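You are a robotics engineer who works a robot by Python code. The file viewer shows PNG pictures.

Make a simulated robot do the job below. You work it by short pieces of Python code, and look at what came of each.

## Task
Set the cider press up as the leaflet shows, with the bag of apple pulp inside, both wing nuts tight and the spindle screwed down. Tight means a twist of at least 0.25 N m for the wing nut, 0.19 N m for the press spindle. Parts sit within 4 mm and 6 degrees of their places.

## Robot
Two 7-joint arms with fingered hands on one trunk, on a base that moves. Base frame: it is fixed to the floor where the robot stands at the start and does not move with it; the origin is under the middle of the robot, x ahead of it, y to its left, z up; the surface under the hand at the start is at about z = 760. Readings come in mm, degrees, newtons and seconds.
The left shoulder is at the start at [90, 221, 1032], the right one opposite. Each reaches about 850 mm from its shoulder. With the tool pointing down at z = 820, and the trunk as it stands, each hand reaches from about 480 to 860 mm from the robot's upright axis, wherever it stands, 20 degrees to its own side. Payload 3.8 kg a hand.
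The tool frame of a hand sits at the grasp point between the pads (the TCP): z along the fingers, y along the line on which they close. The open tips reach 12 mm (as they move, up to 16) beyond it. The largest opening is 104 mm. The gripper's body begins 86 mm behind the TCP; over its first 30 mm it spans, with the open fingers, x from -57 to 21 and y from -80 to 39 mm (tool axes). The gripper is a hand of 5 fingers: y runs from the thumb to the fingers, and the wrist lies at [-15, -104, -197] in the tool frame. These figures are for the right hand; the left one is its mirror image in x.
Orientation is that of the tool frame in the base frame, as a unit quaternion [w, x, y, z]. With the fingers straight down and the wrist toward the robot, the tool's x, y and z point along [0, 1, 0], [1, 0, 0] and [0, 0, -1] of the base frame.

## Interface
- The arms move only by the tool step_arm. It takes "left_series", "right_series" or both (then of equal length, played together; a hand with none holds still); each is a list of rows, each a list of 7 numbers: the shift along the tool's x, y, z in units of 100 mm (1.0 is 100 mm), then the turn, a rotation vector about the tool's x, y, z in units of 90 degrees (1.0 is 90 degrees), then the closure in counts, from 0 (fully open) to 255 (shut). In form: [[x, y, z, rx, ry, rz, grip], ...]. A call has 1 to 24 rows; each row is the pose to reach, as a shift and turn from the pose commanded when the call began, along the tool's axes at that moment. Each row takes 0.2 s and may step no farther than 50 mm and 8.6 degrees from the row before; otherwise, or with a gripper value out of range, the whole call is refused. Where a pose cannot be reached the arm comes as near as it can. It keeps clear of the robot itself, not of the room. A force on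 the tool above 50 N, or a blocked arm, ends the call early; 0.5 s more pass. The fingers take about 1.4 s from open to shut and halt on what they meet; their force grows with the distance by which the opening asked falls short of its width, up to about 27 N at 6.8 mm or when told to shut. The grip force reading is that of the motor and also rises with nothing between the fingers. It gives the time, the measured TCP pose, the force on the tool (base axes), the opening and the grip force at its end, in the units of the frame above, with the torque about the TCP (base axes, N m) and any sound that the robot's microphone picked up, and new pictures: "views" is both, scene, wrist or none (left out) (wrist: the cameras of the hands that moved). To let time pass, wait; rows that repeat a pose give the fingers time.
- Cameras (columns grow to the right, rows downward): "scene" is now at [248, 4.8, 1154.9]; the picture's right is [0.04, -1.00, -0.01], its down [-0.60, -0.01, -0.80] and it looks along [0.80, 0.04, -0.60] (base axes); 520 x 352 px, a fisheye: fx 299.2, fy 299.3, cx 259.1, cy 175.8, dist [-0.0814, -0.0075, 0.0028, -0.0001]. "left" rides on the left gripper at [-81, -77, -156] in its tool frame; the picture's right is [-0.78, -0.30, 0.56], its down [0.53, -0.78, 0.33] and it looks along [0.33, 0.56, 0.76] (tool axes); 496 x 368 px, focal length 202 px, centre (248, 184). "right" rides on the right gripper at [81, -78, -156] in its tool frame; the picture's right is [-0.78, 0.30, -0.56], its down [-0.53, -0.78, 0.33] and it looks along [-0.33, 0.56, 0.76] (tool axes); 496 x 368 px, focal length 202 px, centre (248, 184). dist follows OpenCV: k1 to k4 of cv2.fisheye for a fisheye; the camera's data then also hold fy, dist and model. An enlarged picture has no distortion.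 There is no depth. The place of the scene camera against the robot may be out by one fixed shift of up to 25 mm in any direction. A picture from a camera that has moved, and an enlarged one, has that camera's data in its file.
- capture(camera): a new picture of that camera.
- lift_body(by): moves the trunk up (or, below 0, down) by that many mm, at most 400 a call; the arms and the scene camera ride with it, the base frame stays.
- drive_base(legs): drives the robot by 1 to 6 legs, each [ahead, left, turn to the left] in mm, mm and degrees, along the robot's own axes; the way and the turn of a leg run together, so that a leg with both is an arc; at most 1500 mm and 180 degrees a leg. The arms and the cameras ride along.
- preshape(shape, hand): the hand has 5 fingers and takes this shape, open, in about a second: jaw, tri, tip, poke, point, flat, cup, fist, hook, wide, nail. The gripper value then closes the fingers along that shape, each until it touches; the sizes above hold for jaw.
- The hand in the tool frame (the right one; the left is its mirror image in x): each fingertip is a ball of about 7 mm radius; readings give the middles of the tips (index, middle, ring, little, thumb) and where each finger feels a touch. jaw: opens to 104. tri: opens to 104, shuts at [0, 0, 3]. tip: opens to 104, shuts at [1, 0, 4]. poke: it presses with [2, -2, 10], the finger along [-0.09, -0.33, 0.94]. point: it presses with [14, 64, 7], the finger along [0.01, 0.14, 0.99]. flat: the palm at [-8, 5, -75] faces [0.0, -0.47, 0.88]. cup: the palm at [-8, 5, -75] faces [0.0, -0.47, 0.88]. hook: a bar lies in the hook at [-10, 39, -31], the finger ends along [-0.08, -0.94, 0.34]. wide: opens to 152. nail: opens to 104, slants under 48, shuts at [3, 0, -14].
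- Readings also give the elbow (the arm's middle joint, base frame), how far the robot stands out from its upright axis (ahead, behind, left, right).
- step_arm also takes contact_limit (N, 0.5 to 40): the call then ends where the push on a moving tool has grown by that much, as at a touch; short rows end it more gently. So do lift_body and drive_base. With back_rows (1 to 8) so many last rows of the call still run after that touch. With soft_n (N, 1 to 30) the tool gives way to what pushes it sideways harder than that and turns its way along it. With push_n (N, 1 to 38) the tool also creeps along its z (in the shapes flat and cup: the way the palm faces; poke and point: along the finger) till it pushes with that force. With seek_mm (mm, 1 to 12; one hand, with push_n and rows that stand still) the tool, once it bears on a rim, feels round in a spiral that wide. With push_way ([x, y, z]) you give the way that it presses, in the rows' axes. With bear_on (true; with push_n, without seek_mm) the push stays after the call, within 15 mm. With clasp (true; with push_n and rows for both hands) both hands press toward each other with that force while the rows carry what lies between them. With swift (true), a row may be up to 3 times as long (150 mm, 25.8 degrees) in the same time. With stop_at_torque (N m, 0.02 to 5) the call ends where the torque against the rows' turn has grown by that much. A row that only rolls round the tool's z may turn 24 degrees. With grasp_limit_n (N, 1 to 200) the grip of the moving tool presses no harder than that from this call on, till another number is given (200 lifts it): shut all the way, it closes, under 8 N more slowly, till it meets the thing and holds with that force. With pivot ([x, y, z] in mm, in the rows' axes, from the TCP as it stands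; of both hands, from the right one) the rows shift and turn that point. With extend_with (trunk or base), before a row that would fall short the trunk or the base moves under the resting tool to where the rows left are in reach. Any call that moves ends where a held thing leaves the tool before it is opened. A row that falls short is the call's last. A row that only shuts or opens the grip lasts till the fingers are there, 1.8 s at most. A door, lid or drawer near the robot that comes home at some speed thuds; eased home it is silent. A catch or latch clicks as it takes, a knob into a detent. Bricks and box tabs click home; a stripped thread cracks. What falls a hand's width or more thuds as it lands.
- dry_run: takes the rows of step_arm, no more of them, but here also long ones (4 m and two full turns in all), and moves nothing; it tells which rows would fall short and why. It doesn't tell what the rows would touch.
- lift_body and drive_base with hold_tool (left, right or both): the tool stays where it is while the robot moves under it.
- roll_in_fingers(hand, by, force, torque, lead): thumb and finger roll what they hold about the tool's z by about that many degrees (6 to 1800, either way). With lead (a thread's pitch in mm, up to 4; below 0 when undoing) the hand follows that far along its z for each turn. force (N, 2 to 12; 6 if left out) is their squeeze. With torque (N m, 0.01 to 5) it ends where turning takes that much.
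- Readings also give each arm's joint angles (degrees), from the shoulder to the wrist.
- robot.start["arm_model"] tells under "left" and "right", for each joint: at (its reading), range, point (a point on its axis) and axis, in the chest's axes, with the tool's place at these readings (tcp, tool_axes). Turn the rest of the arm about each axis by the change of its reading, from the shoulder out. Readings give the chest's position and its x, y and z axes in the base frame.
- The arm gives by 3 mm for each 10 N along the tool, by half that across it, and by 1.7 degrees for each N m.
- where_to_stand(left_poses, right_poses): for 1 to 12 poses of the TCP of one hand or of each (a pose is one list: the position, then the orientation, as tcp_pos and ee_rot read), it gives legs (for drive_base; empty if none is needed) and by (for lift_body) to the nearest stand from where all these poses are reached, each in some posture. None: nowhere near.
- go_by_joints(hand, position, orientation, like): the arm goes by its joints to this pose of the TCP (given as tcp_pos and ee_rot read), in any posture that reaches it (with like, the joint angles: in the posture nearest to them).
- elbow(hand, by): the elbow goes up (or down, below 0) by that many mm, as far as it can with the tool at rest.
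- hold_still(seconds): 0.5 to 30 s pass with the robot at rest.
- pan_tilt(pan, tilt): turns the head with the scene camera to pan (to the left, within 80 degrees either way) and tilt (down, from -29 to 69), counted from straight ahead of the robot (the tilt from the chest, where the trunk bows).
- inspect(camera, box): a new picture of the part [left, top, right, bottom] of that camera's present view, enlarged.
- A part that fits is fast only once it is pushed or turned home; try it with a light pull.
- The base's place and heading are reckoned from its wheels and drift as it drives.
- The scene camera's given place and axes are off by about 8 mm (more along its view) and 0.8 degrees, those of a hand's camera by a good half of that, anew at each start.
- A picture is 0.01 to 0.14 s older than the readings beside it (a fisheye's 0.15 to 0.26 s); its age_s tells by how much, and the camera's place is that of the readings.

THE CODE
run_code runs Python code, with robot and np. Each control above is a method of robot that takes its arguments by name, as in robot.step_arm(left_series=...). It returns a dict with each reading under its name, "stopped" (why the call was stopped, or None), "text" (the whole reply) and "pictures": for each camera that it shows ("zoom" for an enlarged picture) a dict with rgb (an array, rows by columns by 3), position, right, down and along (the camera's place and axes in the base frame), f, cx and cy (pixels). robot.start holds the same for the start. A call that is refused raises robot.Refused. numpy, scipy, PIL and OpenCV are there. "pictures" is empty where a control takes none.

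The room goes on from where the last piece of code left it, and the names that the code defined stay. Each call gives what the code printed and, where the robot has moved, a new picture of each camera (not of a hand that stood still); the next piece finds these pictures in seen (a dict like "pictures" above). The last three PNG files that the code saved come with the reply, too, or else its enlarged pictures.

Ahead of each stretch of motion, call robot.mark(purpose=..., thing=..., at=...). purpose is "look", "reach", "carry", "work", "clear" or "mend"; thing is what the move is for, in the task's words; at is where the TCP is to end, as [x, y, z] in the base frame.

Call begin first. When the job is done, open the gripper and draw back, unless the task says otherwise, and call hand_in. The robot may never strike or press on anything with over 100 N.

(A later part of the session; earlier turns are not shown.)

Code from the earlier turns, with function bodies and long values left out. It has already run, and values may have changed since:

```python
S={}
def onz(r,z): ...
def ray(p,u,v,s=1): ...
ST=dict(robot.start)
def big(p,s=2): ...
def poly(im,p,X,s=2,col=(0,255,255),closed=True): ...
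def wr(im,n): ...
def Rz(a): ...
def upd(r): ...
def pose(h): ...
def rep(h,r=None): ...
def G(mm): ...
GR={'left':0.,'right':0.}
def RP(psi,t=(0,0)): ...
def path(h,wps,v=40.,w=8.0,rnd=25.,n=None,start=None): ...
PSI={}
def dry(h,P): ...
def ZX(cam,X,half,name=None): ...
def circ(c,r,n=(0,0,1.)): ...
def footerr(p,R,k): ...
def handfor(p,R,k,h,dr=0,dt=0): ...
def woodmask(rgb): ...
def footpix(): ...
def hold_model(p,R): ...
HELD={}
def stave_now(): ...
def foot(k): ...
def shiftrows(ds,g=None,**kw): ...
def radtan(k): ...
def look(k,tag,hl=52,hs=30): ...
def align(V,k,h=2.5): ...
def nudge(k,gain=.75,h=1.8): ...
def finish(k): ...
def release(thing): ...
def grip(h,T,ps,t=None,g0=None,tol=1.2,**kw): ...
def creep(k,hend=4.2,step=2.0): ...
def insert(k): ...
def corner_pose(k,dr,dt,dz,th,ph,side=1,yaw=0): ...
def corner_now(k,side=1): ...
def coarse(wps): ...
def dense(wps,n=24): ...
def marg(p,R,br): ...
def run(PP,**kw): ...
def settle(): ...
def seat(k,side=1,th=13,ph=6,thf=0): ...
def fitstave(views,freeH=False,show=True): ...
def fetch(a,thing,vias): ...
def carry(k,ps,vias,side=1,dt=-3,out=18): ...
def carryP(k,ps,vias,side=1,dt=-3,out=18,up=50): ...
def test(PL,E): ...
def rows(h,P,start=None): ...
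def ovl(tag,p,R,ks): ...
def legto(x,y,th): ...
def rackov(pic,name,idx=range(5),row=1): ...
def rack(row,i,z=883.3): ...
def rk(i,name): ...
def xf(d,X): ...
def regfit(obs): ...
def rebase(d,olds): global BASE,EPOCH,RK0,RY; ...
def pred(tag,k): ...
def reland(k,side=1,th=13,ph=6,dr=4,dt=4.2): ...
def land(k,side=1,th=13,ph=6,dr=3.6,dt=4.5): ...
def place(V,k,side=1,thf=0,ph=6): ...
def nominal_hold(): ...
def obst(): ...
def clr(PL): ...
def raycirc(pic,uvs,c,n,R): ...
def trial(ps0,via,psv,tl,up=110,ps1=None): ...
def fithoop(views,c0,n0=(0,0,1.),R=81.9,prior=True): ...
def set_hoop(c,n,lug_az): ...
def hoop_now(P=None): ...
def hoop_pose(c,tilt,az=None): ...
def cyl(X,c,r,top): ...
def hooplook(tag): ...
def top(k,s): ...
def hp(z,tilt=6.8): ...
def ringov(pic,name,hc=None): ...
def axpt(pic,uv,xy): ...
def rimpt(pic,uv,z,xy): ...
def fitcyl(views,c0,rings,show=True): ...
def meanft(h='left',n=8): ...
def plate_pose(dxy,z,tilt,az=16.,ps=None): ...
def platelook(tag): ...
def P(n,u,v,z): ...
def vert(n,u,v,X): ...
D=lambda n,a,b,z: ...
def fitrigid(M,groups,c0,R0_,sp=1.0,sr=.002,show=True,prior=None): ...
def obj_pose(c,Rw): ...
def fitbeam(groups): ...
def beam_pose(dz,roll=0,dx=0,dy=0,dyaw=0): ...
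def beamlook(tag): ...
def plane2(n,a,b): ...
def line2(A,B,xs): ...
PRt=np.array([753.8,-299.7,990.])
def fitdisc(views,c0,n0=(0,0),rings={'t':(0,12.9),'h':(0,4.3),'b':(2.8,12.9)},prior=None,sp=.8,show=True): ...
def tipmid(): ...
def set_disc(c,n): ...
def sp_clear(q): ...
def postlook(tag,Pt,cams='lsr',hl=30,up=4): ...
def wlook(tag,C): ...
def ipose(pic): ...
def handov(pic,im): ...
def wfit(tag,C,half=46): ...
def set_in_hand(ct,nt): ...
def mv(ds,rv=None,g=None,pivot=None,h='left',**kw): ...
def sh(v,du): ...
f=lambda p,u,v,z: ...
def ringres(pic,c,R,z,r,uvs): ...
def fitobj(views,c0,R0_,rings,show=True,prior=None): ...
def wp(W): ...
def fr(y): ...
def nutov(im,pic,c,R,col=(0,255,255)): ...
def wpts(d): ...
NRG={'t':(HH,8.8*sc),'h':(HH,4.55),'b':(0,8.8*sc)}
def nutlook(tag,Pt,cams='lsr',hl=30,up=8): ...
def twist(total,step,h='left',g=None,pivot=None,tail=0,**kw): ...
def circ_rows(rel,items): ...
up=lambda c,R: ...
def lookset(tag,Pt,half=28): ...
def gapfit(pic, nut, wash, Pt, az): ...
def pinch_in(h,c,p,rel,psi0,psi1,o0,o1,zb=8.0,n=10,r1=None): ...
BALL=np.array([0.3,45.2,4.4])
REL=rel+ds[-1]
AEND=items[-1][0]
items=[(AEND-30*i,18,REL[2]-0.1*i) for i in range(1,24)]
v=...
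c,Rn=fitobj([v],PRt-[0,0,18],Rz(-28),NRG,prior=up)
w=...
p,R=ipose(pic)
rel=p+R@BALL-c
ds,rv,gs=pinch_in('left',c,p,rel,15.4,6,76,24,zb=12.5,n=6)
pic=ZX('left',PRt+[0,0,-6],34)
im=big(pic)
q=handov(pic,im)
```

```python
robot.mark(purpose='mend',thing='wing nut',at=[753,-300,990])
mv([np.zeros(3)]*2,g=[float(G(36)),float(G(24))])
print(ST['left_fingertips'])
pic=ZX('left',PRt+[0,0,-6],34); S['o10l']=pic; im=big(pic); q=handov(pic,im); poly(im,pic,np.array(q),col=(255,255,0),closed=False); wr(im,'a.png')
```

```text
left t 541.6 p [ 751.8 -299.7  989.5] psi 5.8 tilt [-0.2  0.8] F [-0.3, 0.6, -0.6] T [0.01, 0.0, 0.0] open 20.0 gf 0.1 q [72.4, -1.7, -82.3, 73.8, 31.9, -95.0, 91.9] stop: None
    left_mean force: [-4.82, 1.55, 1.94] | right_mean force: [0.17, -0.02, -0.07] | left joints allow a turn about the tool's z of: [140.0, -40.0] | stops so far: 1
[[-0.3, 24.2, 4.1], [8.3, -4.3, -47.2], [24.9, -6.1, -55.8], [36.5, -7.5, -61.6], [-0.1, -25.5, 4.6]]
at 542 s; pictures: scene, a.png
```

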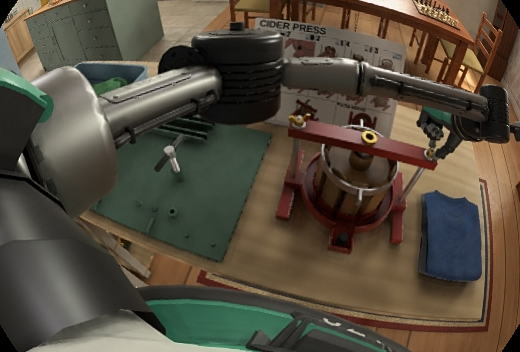

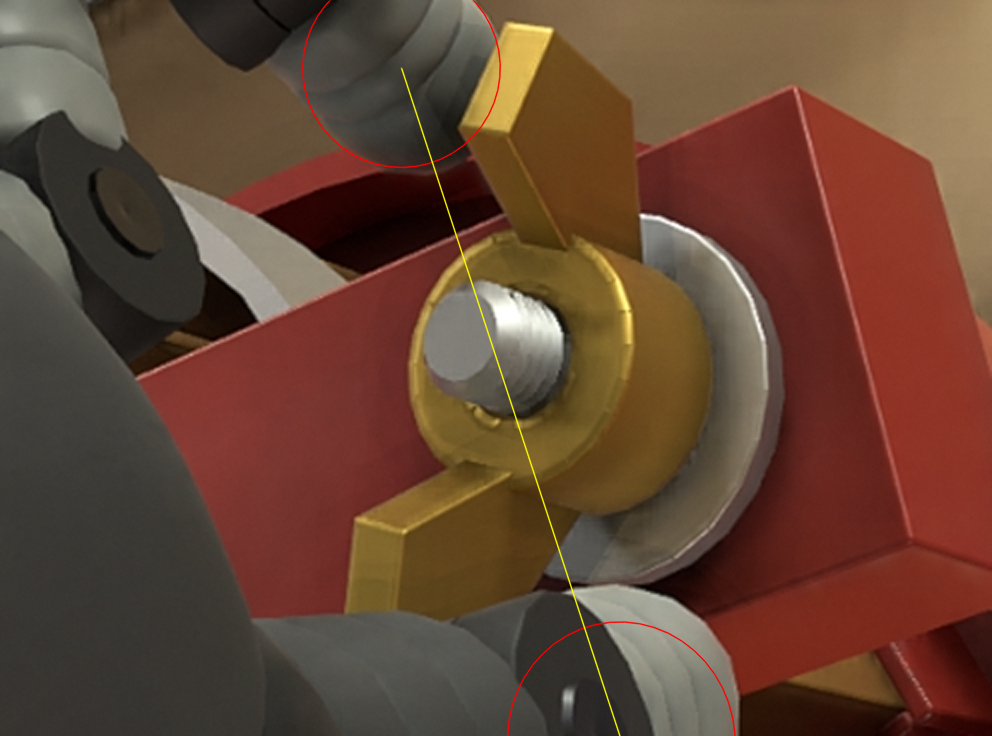

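```python
pic=S['o10l']
v=(pic,{'t':[(510,231),(580,237),(615,272),(633,325),(628,385),(603,435),(570,465),(535,478),(409,370),(416,320),(443,270),(475,243),(420,430),(445,464)],'b':[(690,305),(711,360),(706,415),(680,470),(640,505),(595,515)],
 'pts':wpts({'no+':(507,22),'no-':(553,28),'ni-':(507,137),'ni+':(459,129),'fi-':(404,532),'fi+':(356,518)})})
c,Rn=fitobj([v],PRt-[0,0,18],Rz(-32),NRG,prior=up)
p,R=ipose(pic); ct=R.T@(c-p); print('nut in tool',ct)
settle(); print(ST['left_fingertips'],ST['left_opening'],ST['left_mean force'])
```

```text
c [ 754.88 -300.47  971.59] n [-0.01 -0.01  1.  ] tilt 0.6 az -32.2 rms 1.82
nut in tool [-0.16  2.02 18.43]
[[0.3, 18.7, 4.2], [8.3, -4.3, -47.2], [25.4, -7.3, -54.6], [36.2, -8.8, -62.2], [-0.1, -21.3, 2.5]] 26.3 [-0.39, 0.28, 0.14]
at 542 s; pictures: scene, left
```

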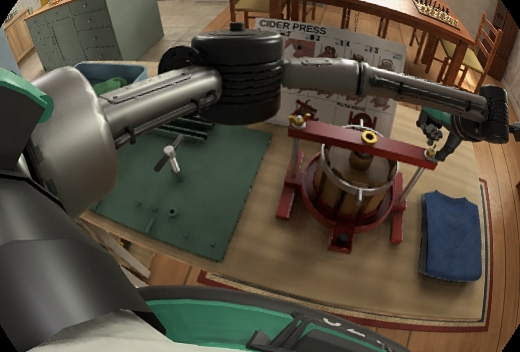

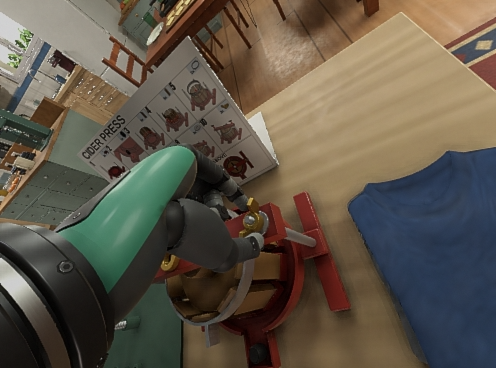

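```python
robot.mark(purpose='work',thing='wing nut',at=[754,-300,989])
g=GR['left']; s=np.array([0,2.4,0.9])/100
angs=[0,3]+list(np.linspace(10,105,17))
rws=[[*(s*min(1,(i+1)/2)),0,0,a/90,g] for i,a in enumerate(angs)]; rws+=[rws[-1]]
rws=[[float(a) for a in r_] for r_ in rws]
r=upd(robot.step_arm(left_series=rws,pivot=[-0.3,-0.4,0],stop_at_torque=0.42)); rep('left',r)
print(ST['left_fingertips'])
pic=ZX('left',PRt+[0,0,-6],34); S['o11l']=pic; im=big(pic); wr(im,'a.png')
S['o11s']=ZX('scene',PRt+[0,0,-6],20); wr(big(S['o11s']),'b.png')
```

```text
left t 547.8 p [ 755.4 -300.7  989.1] psi -98.6 tilt [0.35 0.09] F [-0.1, -0.5, -0.8] T [0.0, -0.04, 0.36] open 21.3 gf 0.7 q [72.5, 10.3, -75.4, 64.7, 89.2, -60.8, -37.0] stop: None
    left_touch: [[-2.1, 17.8, 0.1], -, -, -, [-4.6, -17.9, -1.5]] | left joints allow a turn about the tool's z of: [30.0, -140.0] | stops so far: 1
[[0.3, 18.7, 4.2], [8.0, -3.7, -48.6], [24.8, -6.1, -56.4], [35.9, -7.1, -62.9], [-9.2, -15.8, 1.5]]
at 548 s; pictures: scene, left, a.png, b.png
```

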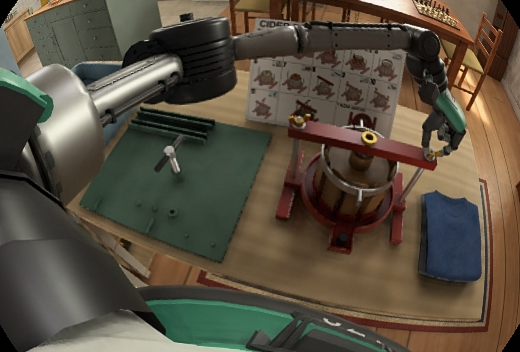

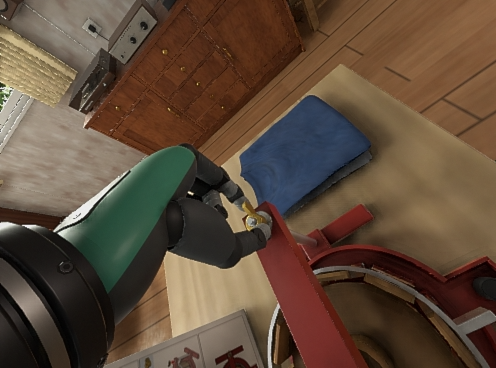

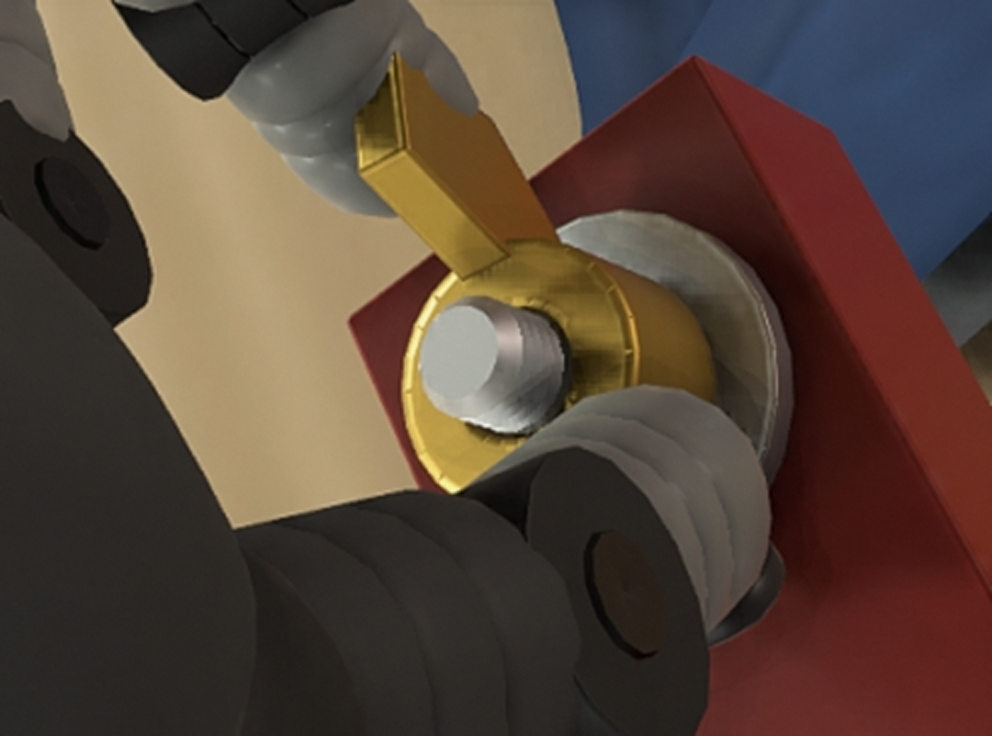

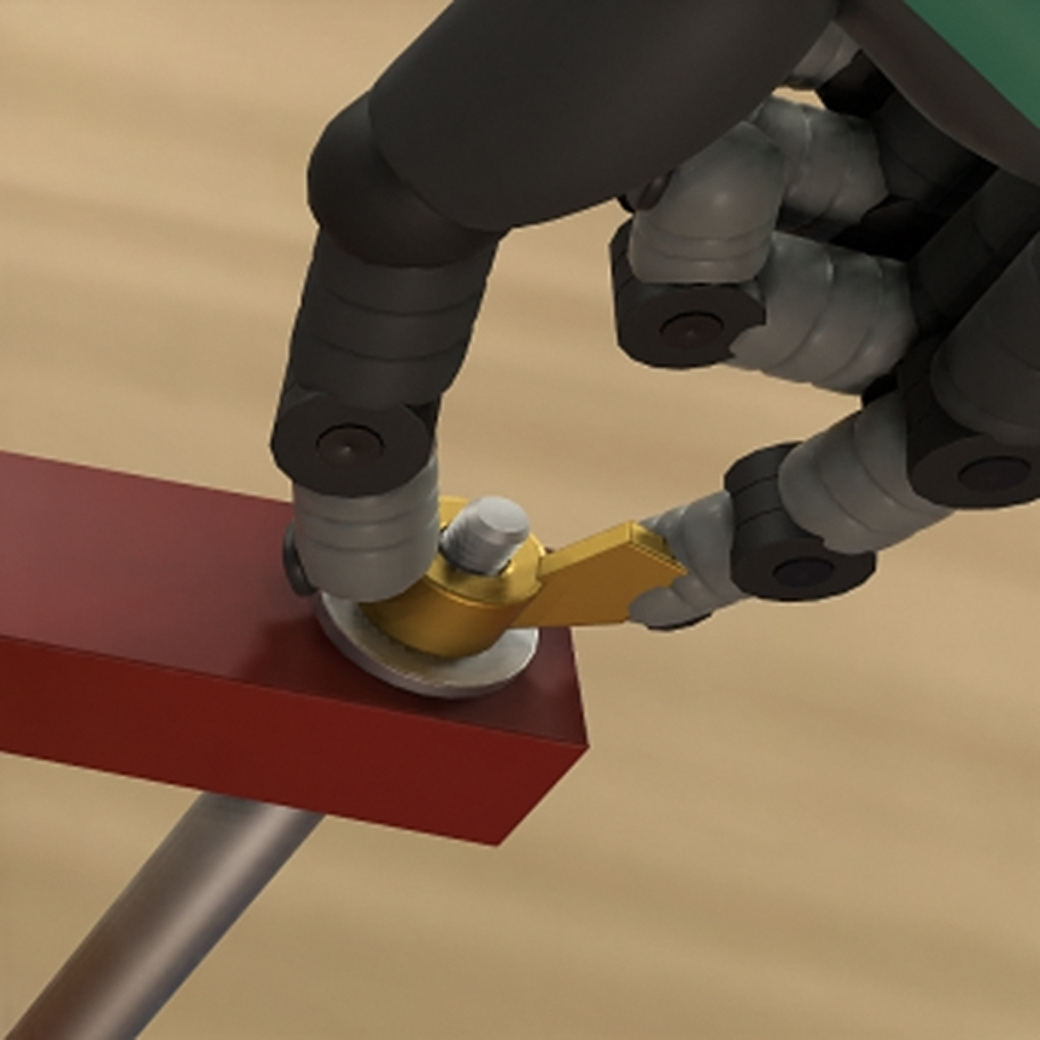

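```python
r=twist(5,2.5,pivot=[-0.3,-0.4,0],tail=1,stop_at_torque=0.14)
pic=S['sp1l']
# spindle from the left camera's close picture and the scene picture
hv=(pic,{'t':[(480,77),(535,88),(570,125),(578,160),(555,215),(500,265),(440,293),(380,299),(335,282),(313,240),(330,175),(390,108)],'b':[(613,310),(597,352),(550,397),(490,420),(440,418)]})
sv=(S['nB_s'],{'t':[(238,527),(283,545),(296,580),(270,608),(230,616),(190,602),(179,572),(200,540)],'b':[(318,630),(305,658),(270,678),(240,678)]})
for rh in (12,13,14):
  for hb in (22,26):
    print(rh,hb,end=' '); fitobj([hv,sv],np.array([719,244,879.]),np.eye(3),{'t':(0,rh),'b':(-hb,rh)},prior=lambda c,R:np.r_[R[:2,2]*100,R[1,0]*100])
print([k for k in S if 'sp' in k.lower()])
```

```text
left t 548.6 p [ 755.5 -300.9  988.9] psi -103.6 tilt [0.47 0.06] F [-1.4, -0.4, 1.0] T [-0.02, -0.03, 0.36] open 21.3 gf 0.6 q [72.5, 8.6, -74.3, 61.2, 91.7, -63.6, -44.3] stop: None
    left_touch: [[-2.3, 17.8, 0.0], -, -, -, [-4.4, -19.6, -1.9]] | left joints allow a turn about the tool's z of: [30.0, -150.0] | stops so far: 1
12 22 c [718.93 245.47 878.63] n [-0.    0.05  1.  ] tilt 2.7 az 0.0 rms 4.19
12 26 c [718.83 245.15 878.43] n [-0.    0.08  1.  ] tilt 4.3 az 0.0 rms 8.48
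13 22 c [718.91 244.38 878.11] n [-0.06  0.02  1.  ] tilt 3.7 az 0.0 rms 7.80
13 26 c [718.07 243.7  878.44] n [0.01 0.12 0.99] tilt 7.0 az 0.0 rms 12.55
14 22 c [720.1  244.49 879.3 ] n [-0.14 -0.    0.99] tilt 7.8 az -0.0 rms 13.91
14 26 c [718.11 243.17 879.44] n [0.02 0.14 0.99] tilt 7.9 az 0.0 rms 18.40
['sp1l']
at 549 s; pictures: scene, left
```

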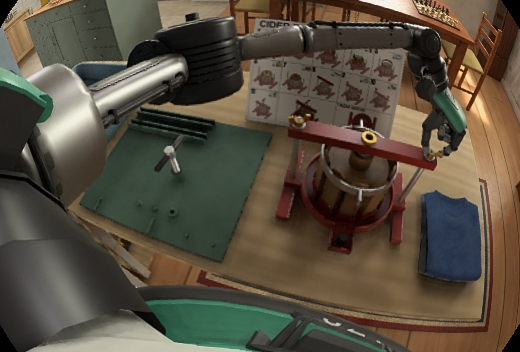

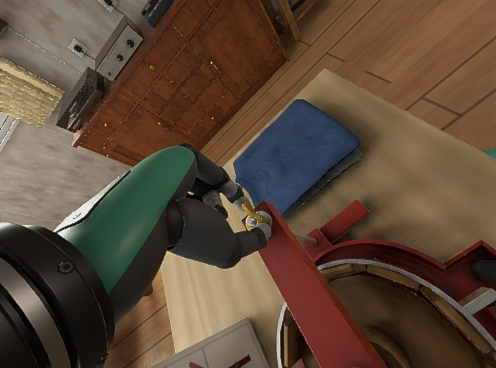

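```python
S['sp2s']=ZX('scene',np.array([719,245,845.]),45); wr(big(S['sp2s']),'a.png')
from itertools import product
def tri2(*obs):
    A=np.zeros((3,3));b=np.zeros(3)
    rs=[]
    for pic,uv in obs:
        o_,d=ray(pic,uv[0],uv[1],2); d=d/np.linalg.norm(d); M=np.eye(3)-np.outer(d,d); A+=M; b+=M@o_; rs.append((o_,M))
    X=np.linalg.solve(A,b); return X,[round(float(np.linalg.norm(M@(X-o_))),1) for o_,M in rs]
print('far end',tri2((S['sp1l'],(48,572)),(S['nB_s'],(392,428))))
print('head top',tri2((S['sp1l'],(443,180)),(S['nB_s'],(235,568))))
print('holder top',tri2((S['sp1l'],(603,562)),(S['nB_s'],(331,790))))
print('near end',f(S['nB_s'],88,793,867.5))
```

```text
far end (array([771.28, 233.28, 868.56]), [0.3, 0.3])
head top (array([719.16, 244.91, 879.03]), [1.3, 1.3])
holder top (array([719.23, 244.85, 801.54]), [1.0, 1.0])
near end [668.2 256.6 867.5]
at 549 s; pictures: a.png
```

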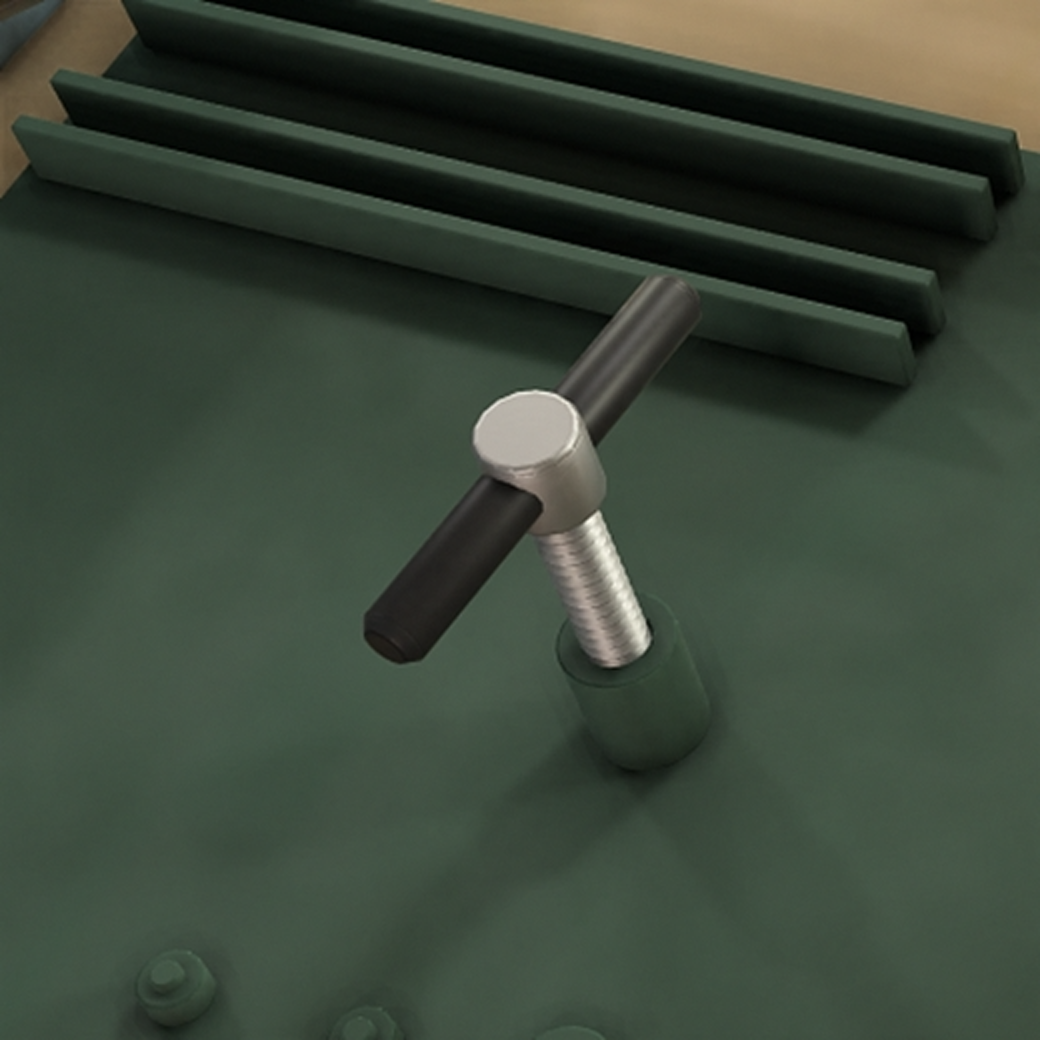

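```python
g=float(G(30)); g2=float(G(42))
robot.mark(purpose='clear',thing='wing nut',at=[753,-290,1030])
mv([np.zeros(3),np.zeros(3),np.array([0,0,3.]),np.array([0,0,16.])],rv=[[0,0,8.],[0,0,16.],[0,0,20.],[0,0,20.]],g=[GR['left'],GR['left'],g,g]); PSI['left']=-83.6
SP=np.array([719.2,244.9,879.])
robot.mark(purpose='reach',thing='press spindle',at=[719.2,244.9,872])
wps=[(np.array([753,-285,1032.]),-84,(0,0),g),(np.array([742,-120,1042.]),-88,(0,0),g2),(np.array([730,60,1030.]),-95,(0,0),g2),(np.array([720,225,950.]),-102,(0,0),g2),(SP+[0,0,24],-103,(0,0),g2)]
PL=path('left',wps,v=42,w=7); PL=PL+[PL[-1]]
for q in PL: print(np.round(q[0]),round(q[3]),end=' | ')
dry('left',PL+[(SP-[0,0,7],RP(-103),g2,-103)])
run({'left':PL}); settle()
pic=ZX('left',SP+[0,0,0],55); S['s1l']=pic
im=big(pic); handov(pic,im); poly(im,pic,circ(SP,11.75)); wr(im,'a.png')
print(ST['left_fingertips'])
S['s1s']=ZX('scene',PRt+[0,0,-6],20); wr(big(S['s1s']),'b.png')
```

```text
left t 549.8 p [ 755.8 -300.3 1005.9] psi -84.2 tilt [0.57 0.14] F [0.7, -0.1, 0.3] T [0.01, -0.02, 0.01] open 30.2 gf 0.0 q [74.9, 14.2, -78.5, 74.1, 80.1, -56.6, -13.4] stop: None
    left joints allow a turn about the tool's z of: [50.0, -130.0] | stops so far: 1
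[ 754. -286. 1025.] -84 | [ 751. -250. 1034.] -85 | [ 748. -210. 1037.] -86 | [ 745. -170. 1039.] -87 | [ 743. -131. 1041.] -88 | [ 740.  -91. 1040.] -89 | [ 737.  -51. 1037.] -91 | [ 735.  -11. 1035.] -92 | [ 732.   29. 1032.] -94 | [ 730.   68. 1025.] -95 | [ 727.  104. 1009.] -97 | [725. 140. 991.] -98 | [723. 176. 974.] -100 | [721. 212. 956.] -101 | [720. 235. 926.] -103 | [719. 245. 903.] -103 | [719. 245. 903.] -103 | dry left 18 every row is in reach | left fingertips at the last pose, as now bent (base frame): [[715.0, 222.0, 868.0], [729.0, 246.0, 919.0], [746.0, 245.0, 927.0], [757.0, 243.0, 934.0], [726.0, 267.0, 869.0]]
left t 553.7 p [718.2 242.4 902.8] psi -103.3 tilt [ 0.21 -0.14] F [-0.8, 0.7, 0.5] T [0.0, -0.02, 0.01] open 42.9 gf 0.2 q [45.7, 85.5, -70.5, 89.1, 127.7, -66.0, -102.6] stop: None
    left joints allow a turn about the tool's z of: [110.0, -60.0] | stops so far: 1
[[0.2, 28.5, 3.6], [8.7, -3.7, -46.5], [25.0, -6.0, -54.8], [36.2, -8.5, -62.2], [-0.1, -29.0, 2.9]]
at 554 s; pictures: scene, left, a.png, b.png
```

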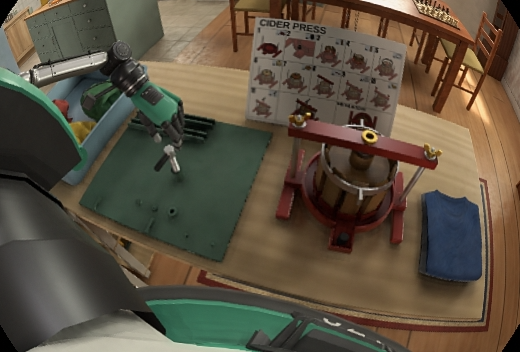

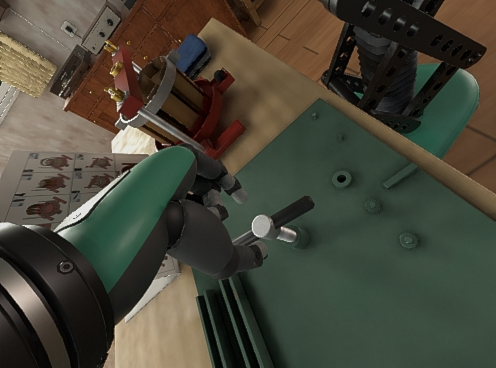

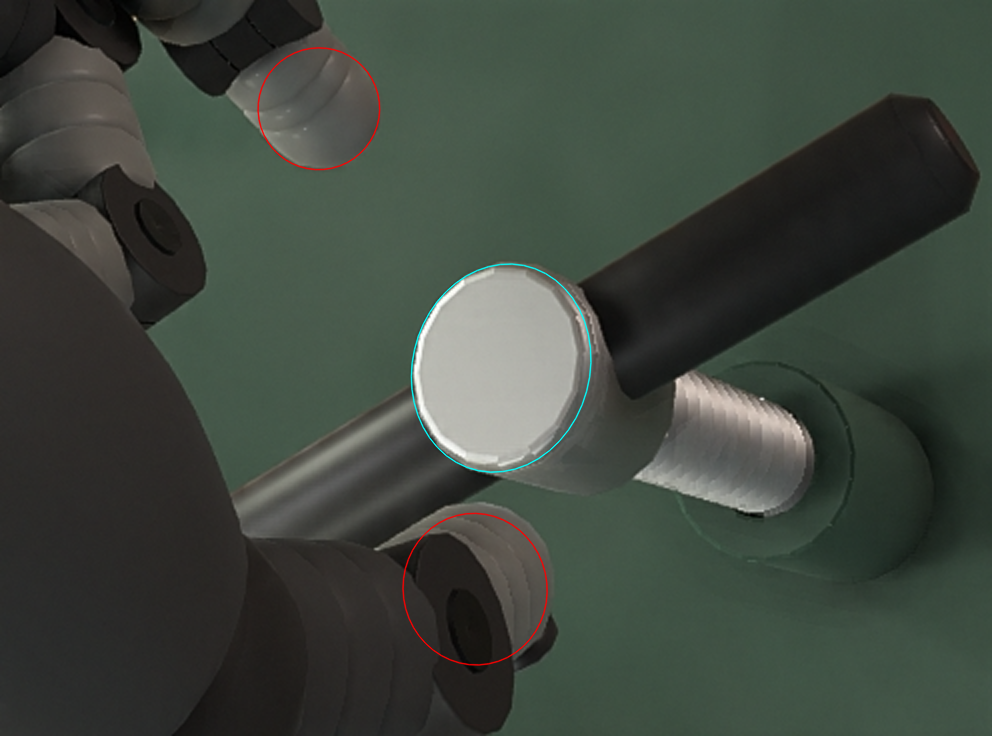

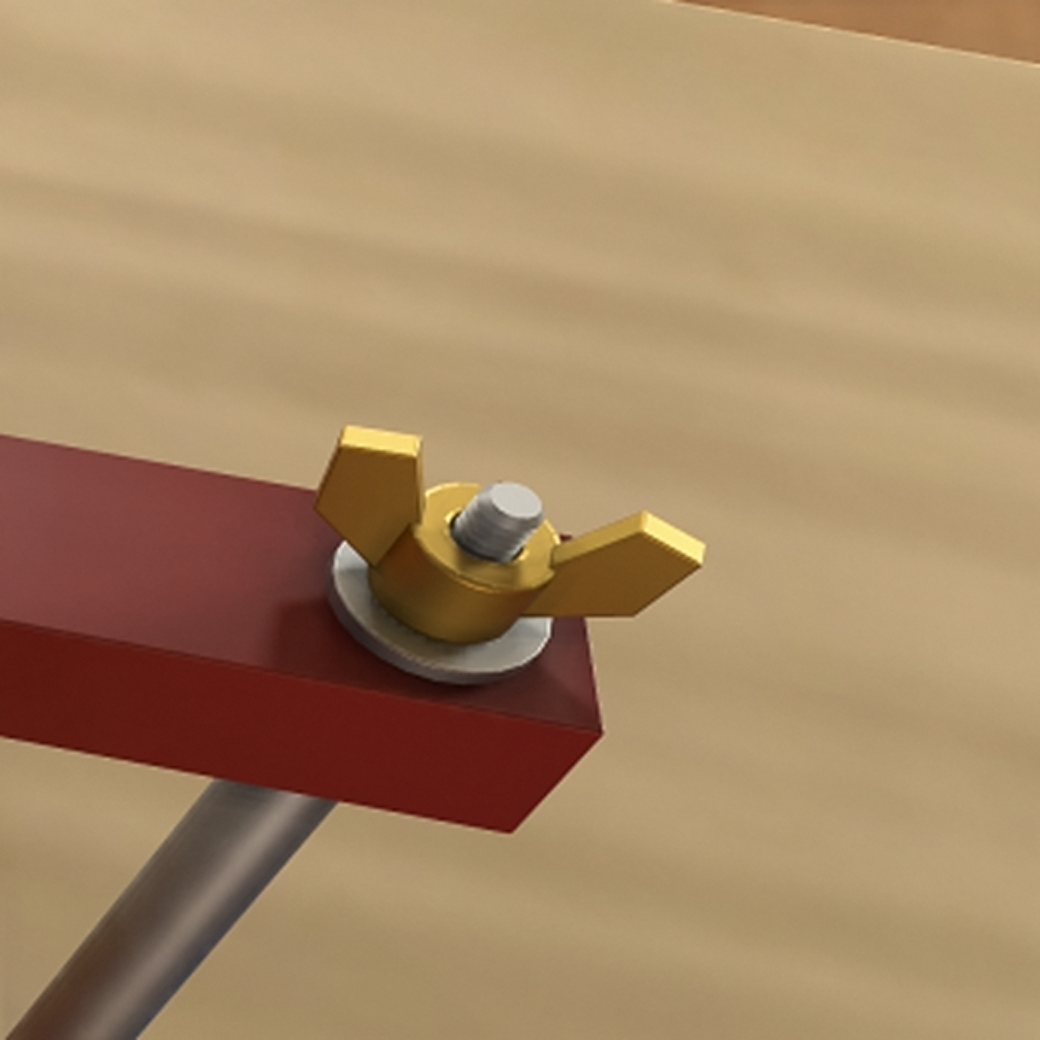

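```python
pic=S['s1l']; p,R=ipose(pic)
hc=onz(ray(pic,498,366,2),879.); ct=R.T@(hc-p); print(hc,ct)
assert abs(ct[0])<5 and abs(ct[1])<5
d=R@np.array([ct[0],ct[1]-0.4,0]); dz=ct[2]+7.5
ds=[np.r_[d[:2]*min(1,(i+1)/2),-dz*u] for i,u in enumerate((.15,.35,.58,.78,.92,1,1))]
mv(ds)
pic=ZX('left',tipmid(),46); S['s2l']=pic
im=big(pic); q=handov(pic,im); poly(im,pic,np.array(q),col=(255,255,0),closed=False); wr(im,'a.png')
```

```text
[719.25 244.85 879.  ] [-1.46 -1.6  22.62]
left t 555.7 p [719.4 245.6 873. ] psi -103.3 tilt [ 0.21 -0.14] F [-0.8, -0.2, 0.2] T [-0.03, 0.0, -0.01] open 42.9 gf 0.2 q [43.6, 82.8, -71.5, 85.6, 128.0, -64.1, -105.5] stop: None
    left joints allow a turn about the tool's z of: [100.0, -60.0] | stops so far: 1
at 556 s; pictures: scene, left, a.png
```

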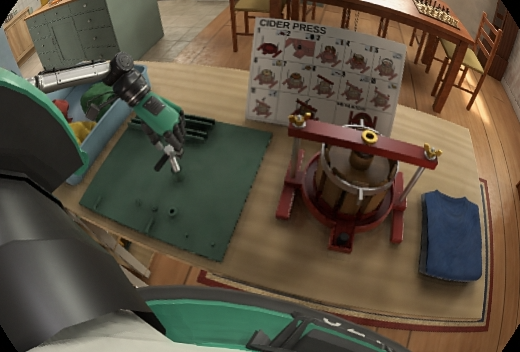

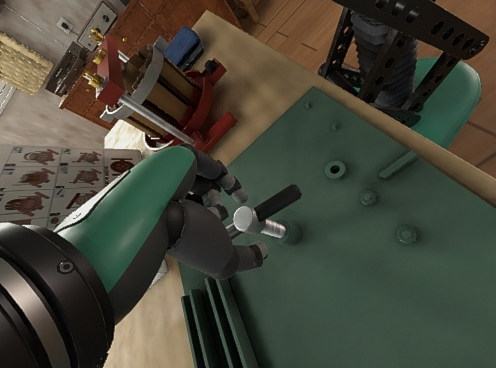

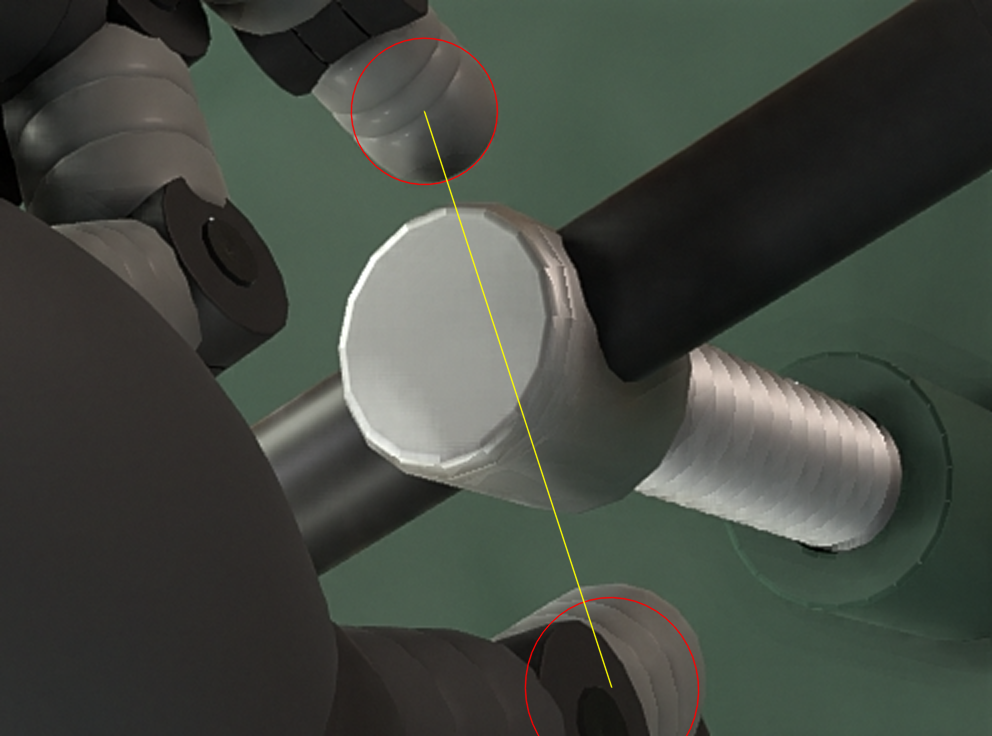

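```python
pic=S['s2l']; p,R=ipose(pic)
for zt in (-6.5,-7.5,-8.5):
    hc=onz(ray(pic,449,334,2),p[2]-zt); print(zt,R.T@(hc-p))
ct=R.T@(onz(ray(pic,449,334,2),p[2]+7.5)-p)
assert abs(ct[0])<2.5 and abs(ct[1])<3
d=R@np.array([ct[0]+0.3,ct[1]-0.3,0]) if max(abs(ct[0]+0.3),abs(ct[1]-0.3))>0.8 else np.zeros(3); print(d)
mv([d,d,d],g=[GR['left'],255,255],grasp_limit_n=14)
print(ST['left_fingertips'])
robot.mark(purpose='carry',thing='press spindle',at=[760,-166,1090])
mv([np.array([0,0,z]) for z in (2.,6,12,20,30,42,50,50,50)],contact_limit=12)
print(ST['left_fingertips'])
S['s3l']=ZX('left',tipmid()-[0,0,35],70); wr(big(S['s3l']),'a.png')
S['s3s']=ZX('scene',tipmid()-[0,0,45],45); wr(big(S['s3s']),'b.png')
```

```text
-6.5 [-0.67  1.16 -6.5 ]
-7.5 [-1.21  0.63 -7.5 ]
-8.5 [-1.76  0.09 -8.5 ]
[-0.96 -0.11  0.  ]
left t 558.0 p [717.5 246.8 872.3] psi -103.3 tilt [ 0.21 -0.14] F [-1.0, 0.3, -0.5] T [0.01, -0.02, -0.03] open 21.8 gf 6.3 q [43.4, 83.0, -71.5, 85.7, 128.1, -63.9, -105.8] stop: None
    left_mean force: [-0.17, 0.04, 0.06] | left_touch: [[-0.1, 11.5, 2.9], -, -, -, [1.8, -11.6, 2.3]] | right_mean force: [0.1, 0.08, 0.15] | left joints allow a turn about the tool's z of: [100.0, -60.0] | stops so far: 1
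[[-0.7, 16.9, 3.0], [8.3, -3.3, -54.7], [23.9, -7.4, -63.2], [35.5, -6.1, -68.1], [0.2, -16.6, 2.5]]
left t 560.7 p [717.7 245.6 923.3] psi -103.3 tilt [ 0.21 -0.14] F [0.3, -0.5, -2.8] T [0.0, 0.0, 0.0] open 20.4 gf 14.7 q [45.7, 87.9, -68.4, 91.3, 128.0, -67.6, -101.2] stop: None
    left_mean force: [-0.02, -0.38, -2.12] | left_touch: [[0.3, 12.2, 4.8], -, -, -, [1.7, -11.7, 2.5]] | right_mean force: [-0.01, -0.18, 0.04] | left joints allow a turn about the tool's z of: [110.0, -60.0] | stops so far: 1
[[-1.9, 15.9, 4.3], [8.5, -1.6, -59.2], [25.9, -4.3, -66.4], [36.8, -5.5, -71.8], [-1.8, -15.5, 2.3]]
at 561 s; pictures: scene, left, a.png, b.png
```

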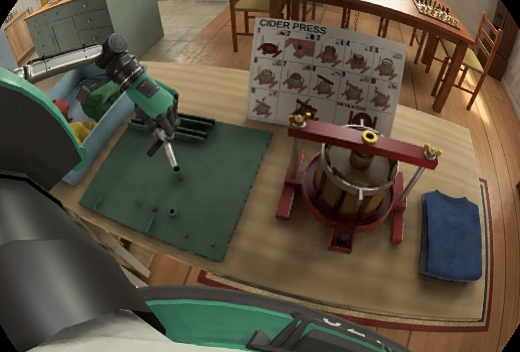

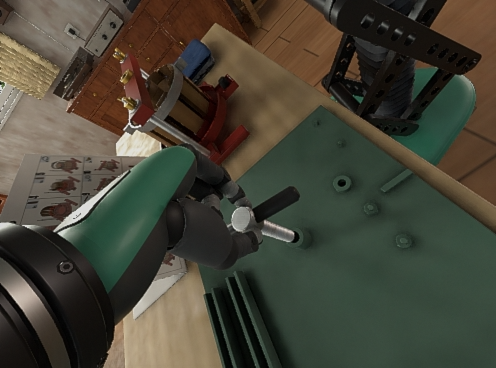

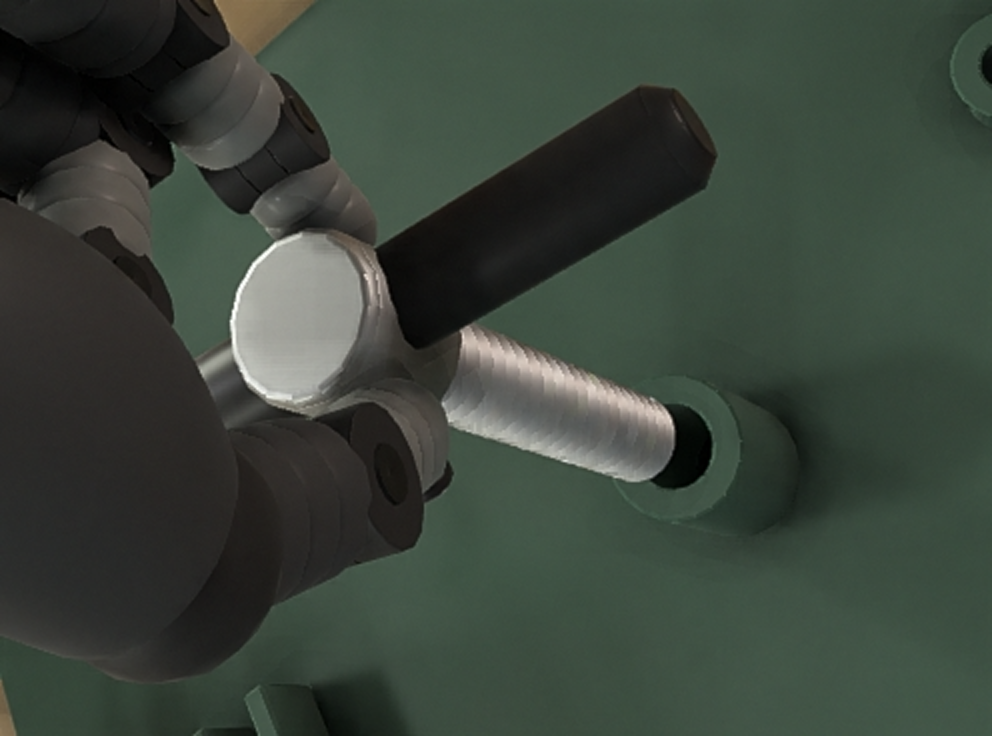

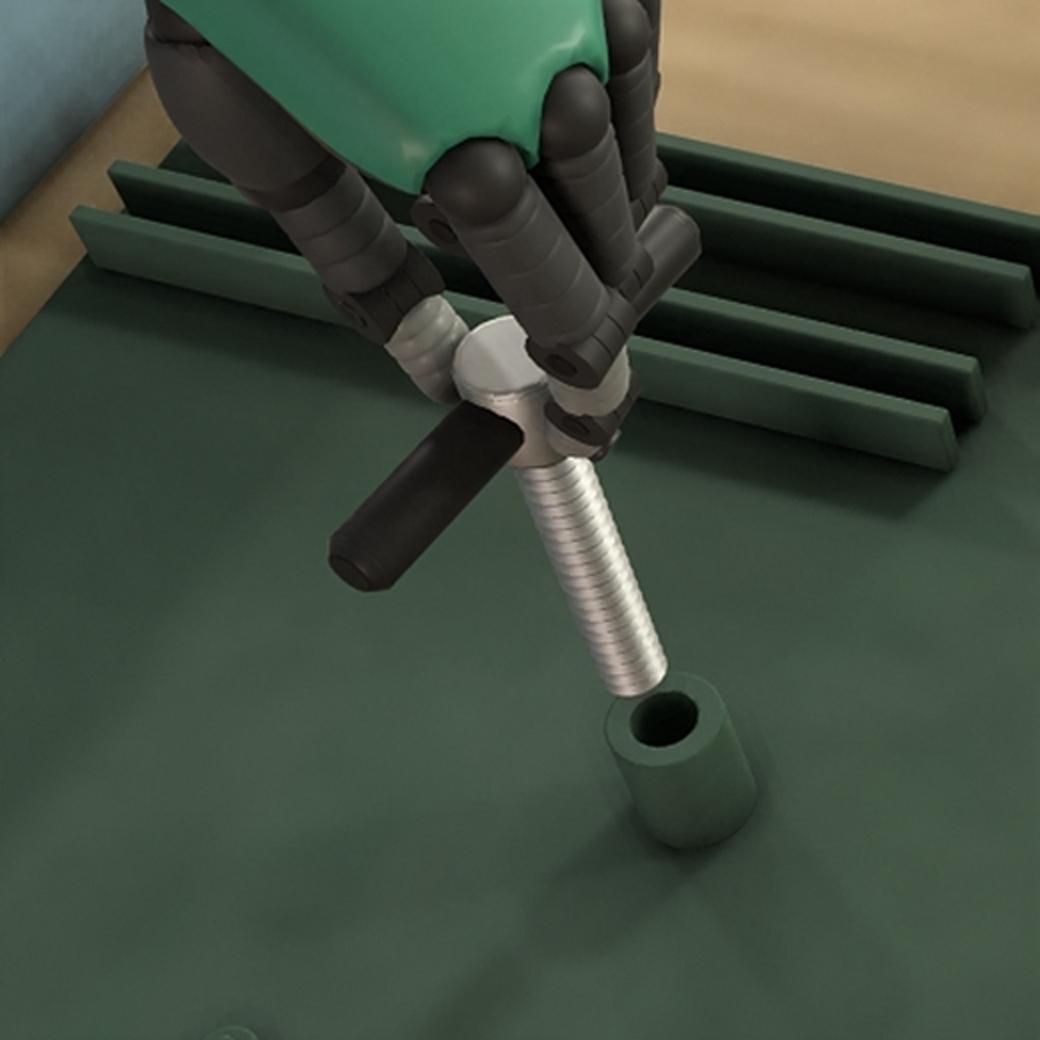

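```python
SRG={'t':(0,11.0),'t2':(-1.2,11.9),'b':(-21.5,11.9),'e':(-110,7.6)}
hv=(S['s3l'],{'t':[(310,232),(350,252),(367,295),(355,350),(325,390),(295,404),(255,390),(232,335),(245,275),(275,242)],'e':[(668,410),(676,440),(667,468),(640,483)]})
sv=(S['s3s'],{'t':[(510,316),(470,331),(453,362),(470,388),(505,397),(540,385)],'e':[(667,668),(658,686),(635,697),(612,692)]})
c,Rs=fitobj([hv,sv],np.array([718,245,930.]),np.eye(3),SRG,prior=lambda c,R:[R[1,0]*100])
print('tip',c-Rs[:,2]*110)
print(tri2((S['s3l'],(645,441)),(S['s3s'],(635,671))))
p,R=ipose(S['s3l']); print('in tool',R.T@(c-p),R.T@Rs[:,2])
settle(); print(ST['left_fingertips'],ST['left_opening'],ST['left_touch'])
S['s4l']=ZX('left',tipmid()-[0,0,35],70); 
a=big(S['s3l']).astype(int); b=big(S['s4l']).astype(int); wr(np.clip(np.abs(a-b)*3,0,255).astype(np.uint8),'a.png')
```

```text
c [720.48 243.77 929.73] n [ 0.   -0.02  1.  ] tilt 1.1 az -0.0 rms 2.24
tip [720.17 245.83 819.75]
(array([719.4 , 246.61, 821.05]), [0.4, 0.4])
in tool [ 2.09  1.72 -6.53] [ 0.    0.01 -1.  ]
[[-1.9, 15.9, 4.3], [8.5, -1.6, -59.2], [25.9, -4.3, -66.4], [36.8, -5.5, -71.8], [-1.8, -15.5, 2.3]] 20.4 [[-0.7, 11.9, 4.5], None, None, None, [0.8, -11.0, 2.2]]
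at 561 s; pictures: scene, a.png
```

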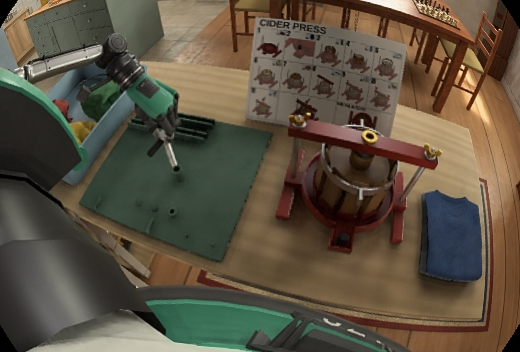

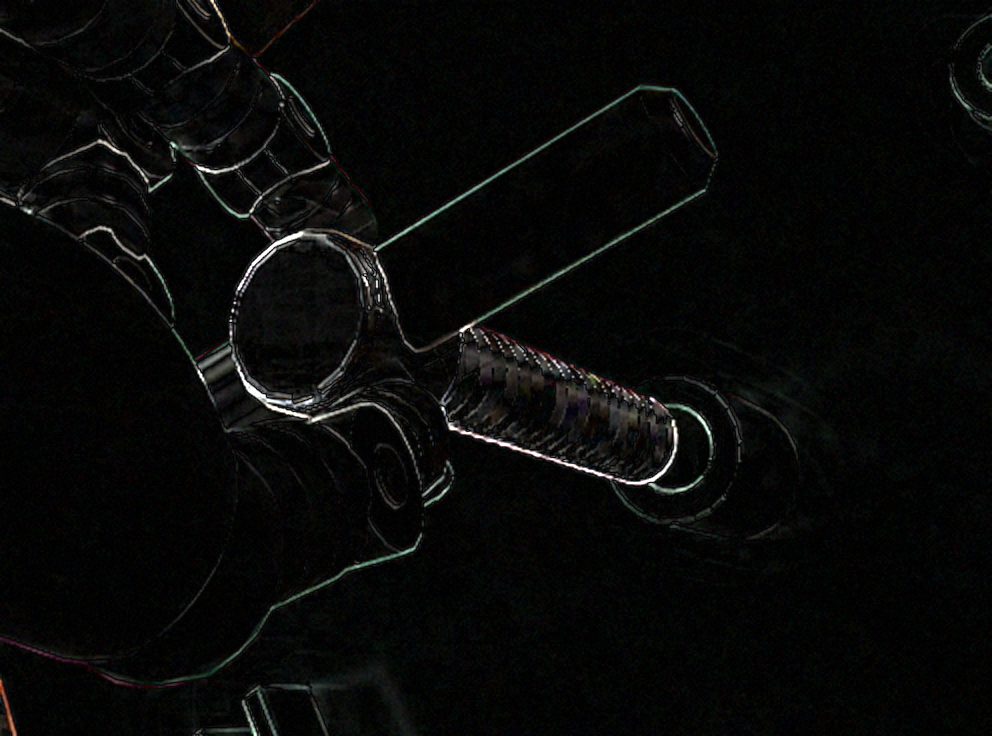

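```python
BN=np.array([759.8,-166.,977.])
HELD['p']=np.array([1.2,1.2,-7.0]); HELD['R']=np.diag([1.,-1,-1])
psS=-35
pT=BN+[0,0,118]-RP(psS)@HELD['p']
wps=[(np.array([722,228,1005.]),-98,(0,0),255),(np.array([738,125,1092.]),-78,(0,0),255),(np.array([752,-20,1124.]),-54,(0,0),255),(pT+[-1,22,22],psS-3,(0,0),255),(pT,psS,(0,0),255)]
PL=path('left',wps,v=27,w=6); PL=PL+[PL[-1]]
for q in PL: print(np.round(q[0]),round(q[3]),end=' | ')
dry('left',PL)
run({'left':PL}); settle()
print(ST['left_fingertips'])
def splook(tag,cams='lsr'):
    c,Rs=hoop_now(); k=0
    for cam,nm,hh,up_ in(('left','l',42,5),('scene','s',20,8),('right','r',26,8)):
        if nm not in cams: continue
        pic=ZX(cam,BN+[0,0,up_],hh); S[tag+nm]=pic; im=big(pic)
        poly(im,pic,circ(c-Rs[:,2]*110,8)); poly(im,pic,circ(BN,15),col=(255,0,0)); poly(im,pic,circ(BN,8.5),col=(255,0,0)); wr(im,'abc'[k]+'.png'); k+=1
splook('s5')
```

```text
[718. 243. 936.] -102 | [720. 238. 960.] -101 | [721. 232. 986.] -99 | [ 723.  221. 1008.] -97 | [ 726.  203. 1026.] -93 | [ 729.  183. 1043.] -89 | [ 732.  163. 1060.] -85 | [ 735.  143. 1077.] -81 | [ 738.  121. 1091.] -77 | [ 741.   96. 1098.] -73 | [ 743.   70. 1104.] -69 | [ 746.   45. 1110.] -65 | [ 748.   19. 1115.] -60 | [ 751.   -7. 1121.] -56 | [ 752.  -33. 1122.] -52 | [ 754.  -59. 1120.] -49 | [ 755.  -85. 1117.] -46 | [ 756. -111. 1114.] -42 | [ 757. -137. 1109.] -39 | [ 758. -157. 1097.] -36 | [ 758. -166. 1088.] -35 | [ 758. -166. 1088.] -35 | dry left 22 every row is in reach | left fingertips at the last pose, as now bent (base frame): [[773.0, -175.0, 1085.0], [764.0, -158.0, 1148.0], [772.0, -142.0, 1155.0], [778.0, -132.0, 1160.0], [747.0, -157.0, 1087.0]]
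left t 566.1 p [ 760.  -162.6 1088.8] psi -34.7 tilt [-0.41 -0.21] F [0.4, -0.4, -2.9] T [0.04, -0.01, 0.0] open 20.2 gf 14.1 q [75.1, 37.6, -70.3, 111.3, 52.4, -78.9, 50.2] stop: None
    left_touch: [[-0.5, 11.8, 4.2], -, -, -, [0.0, -11.4, 3.1]] | left joints allow a turn about the tool's z of: [190.0, -150.0] | stops so far: 1
[[-1.9, 15.9, 4.3], [8.5, -1.6, -59.2], [25.9, -4.3, -66.4], [36.8, -5.5, -71.8], [-0.1, -16.2, 3.3]]
at 567 s; pictures: scene, left, a.png, b.png, c.png
```

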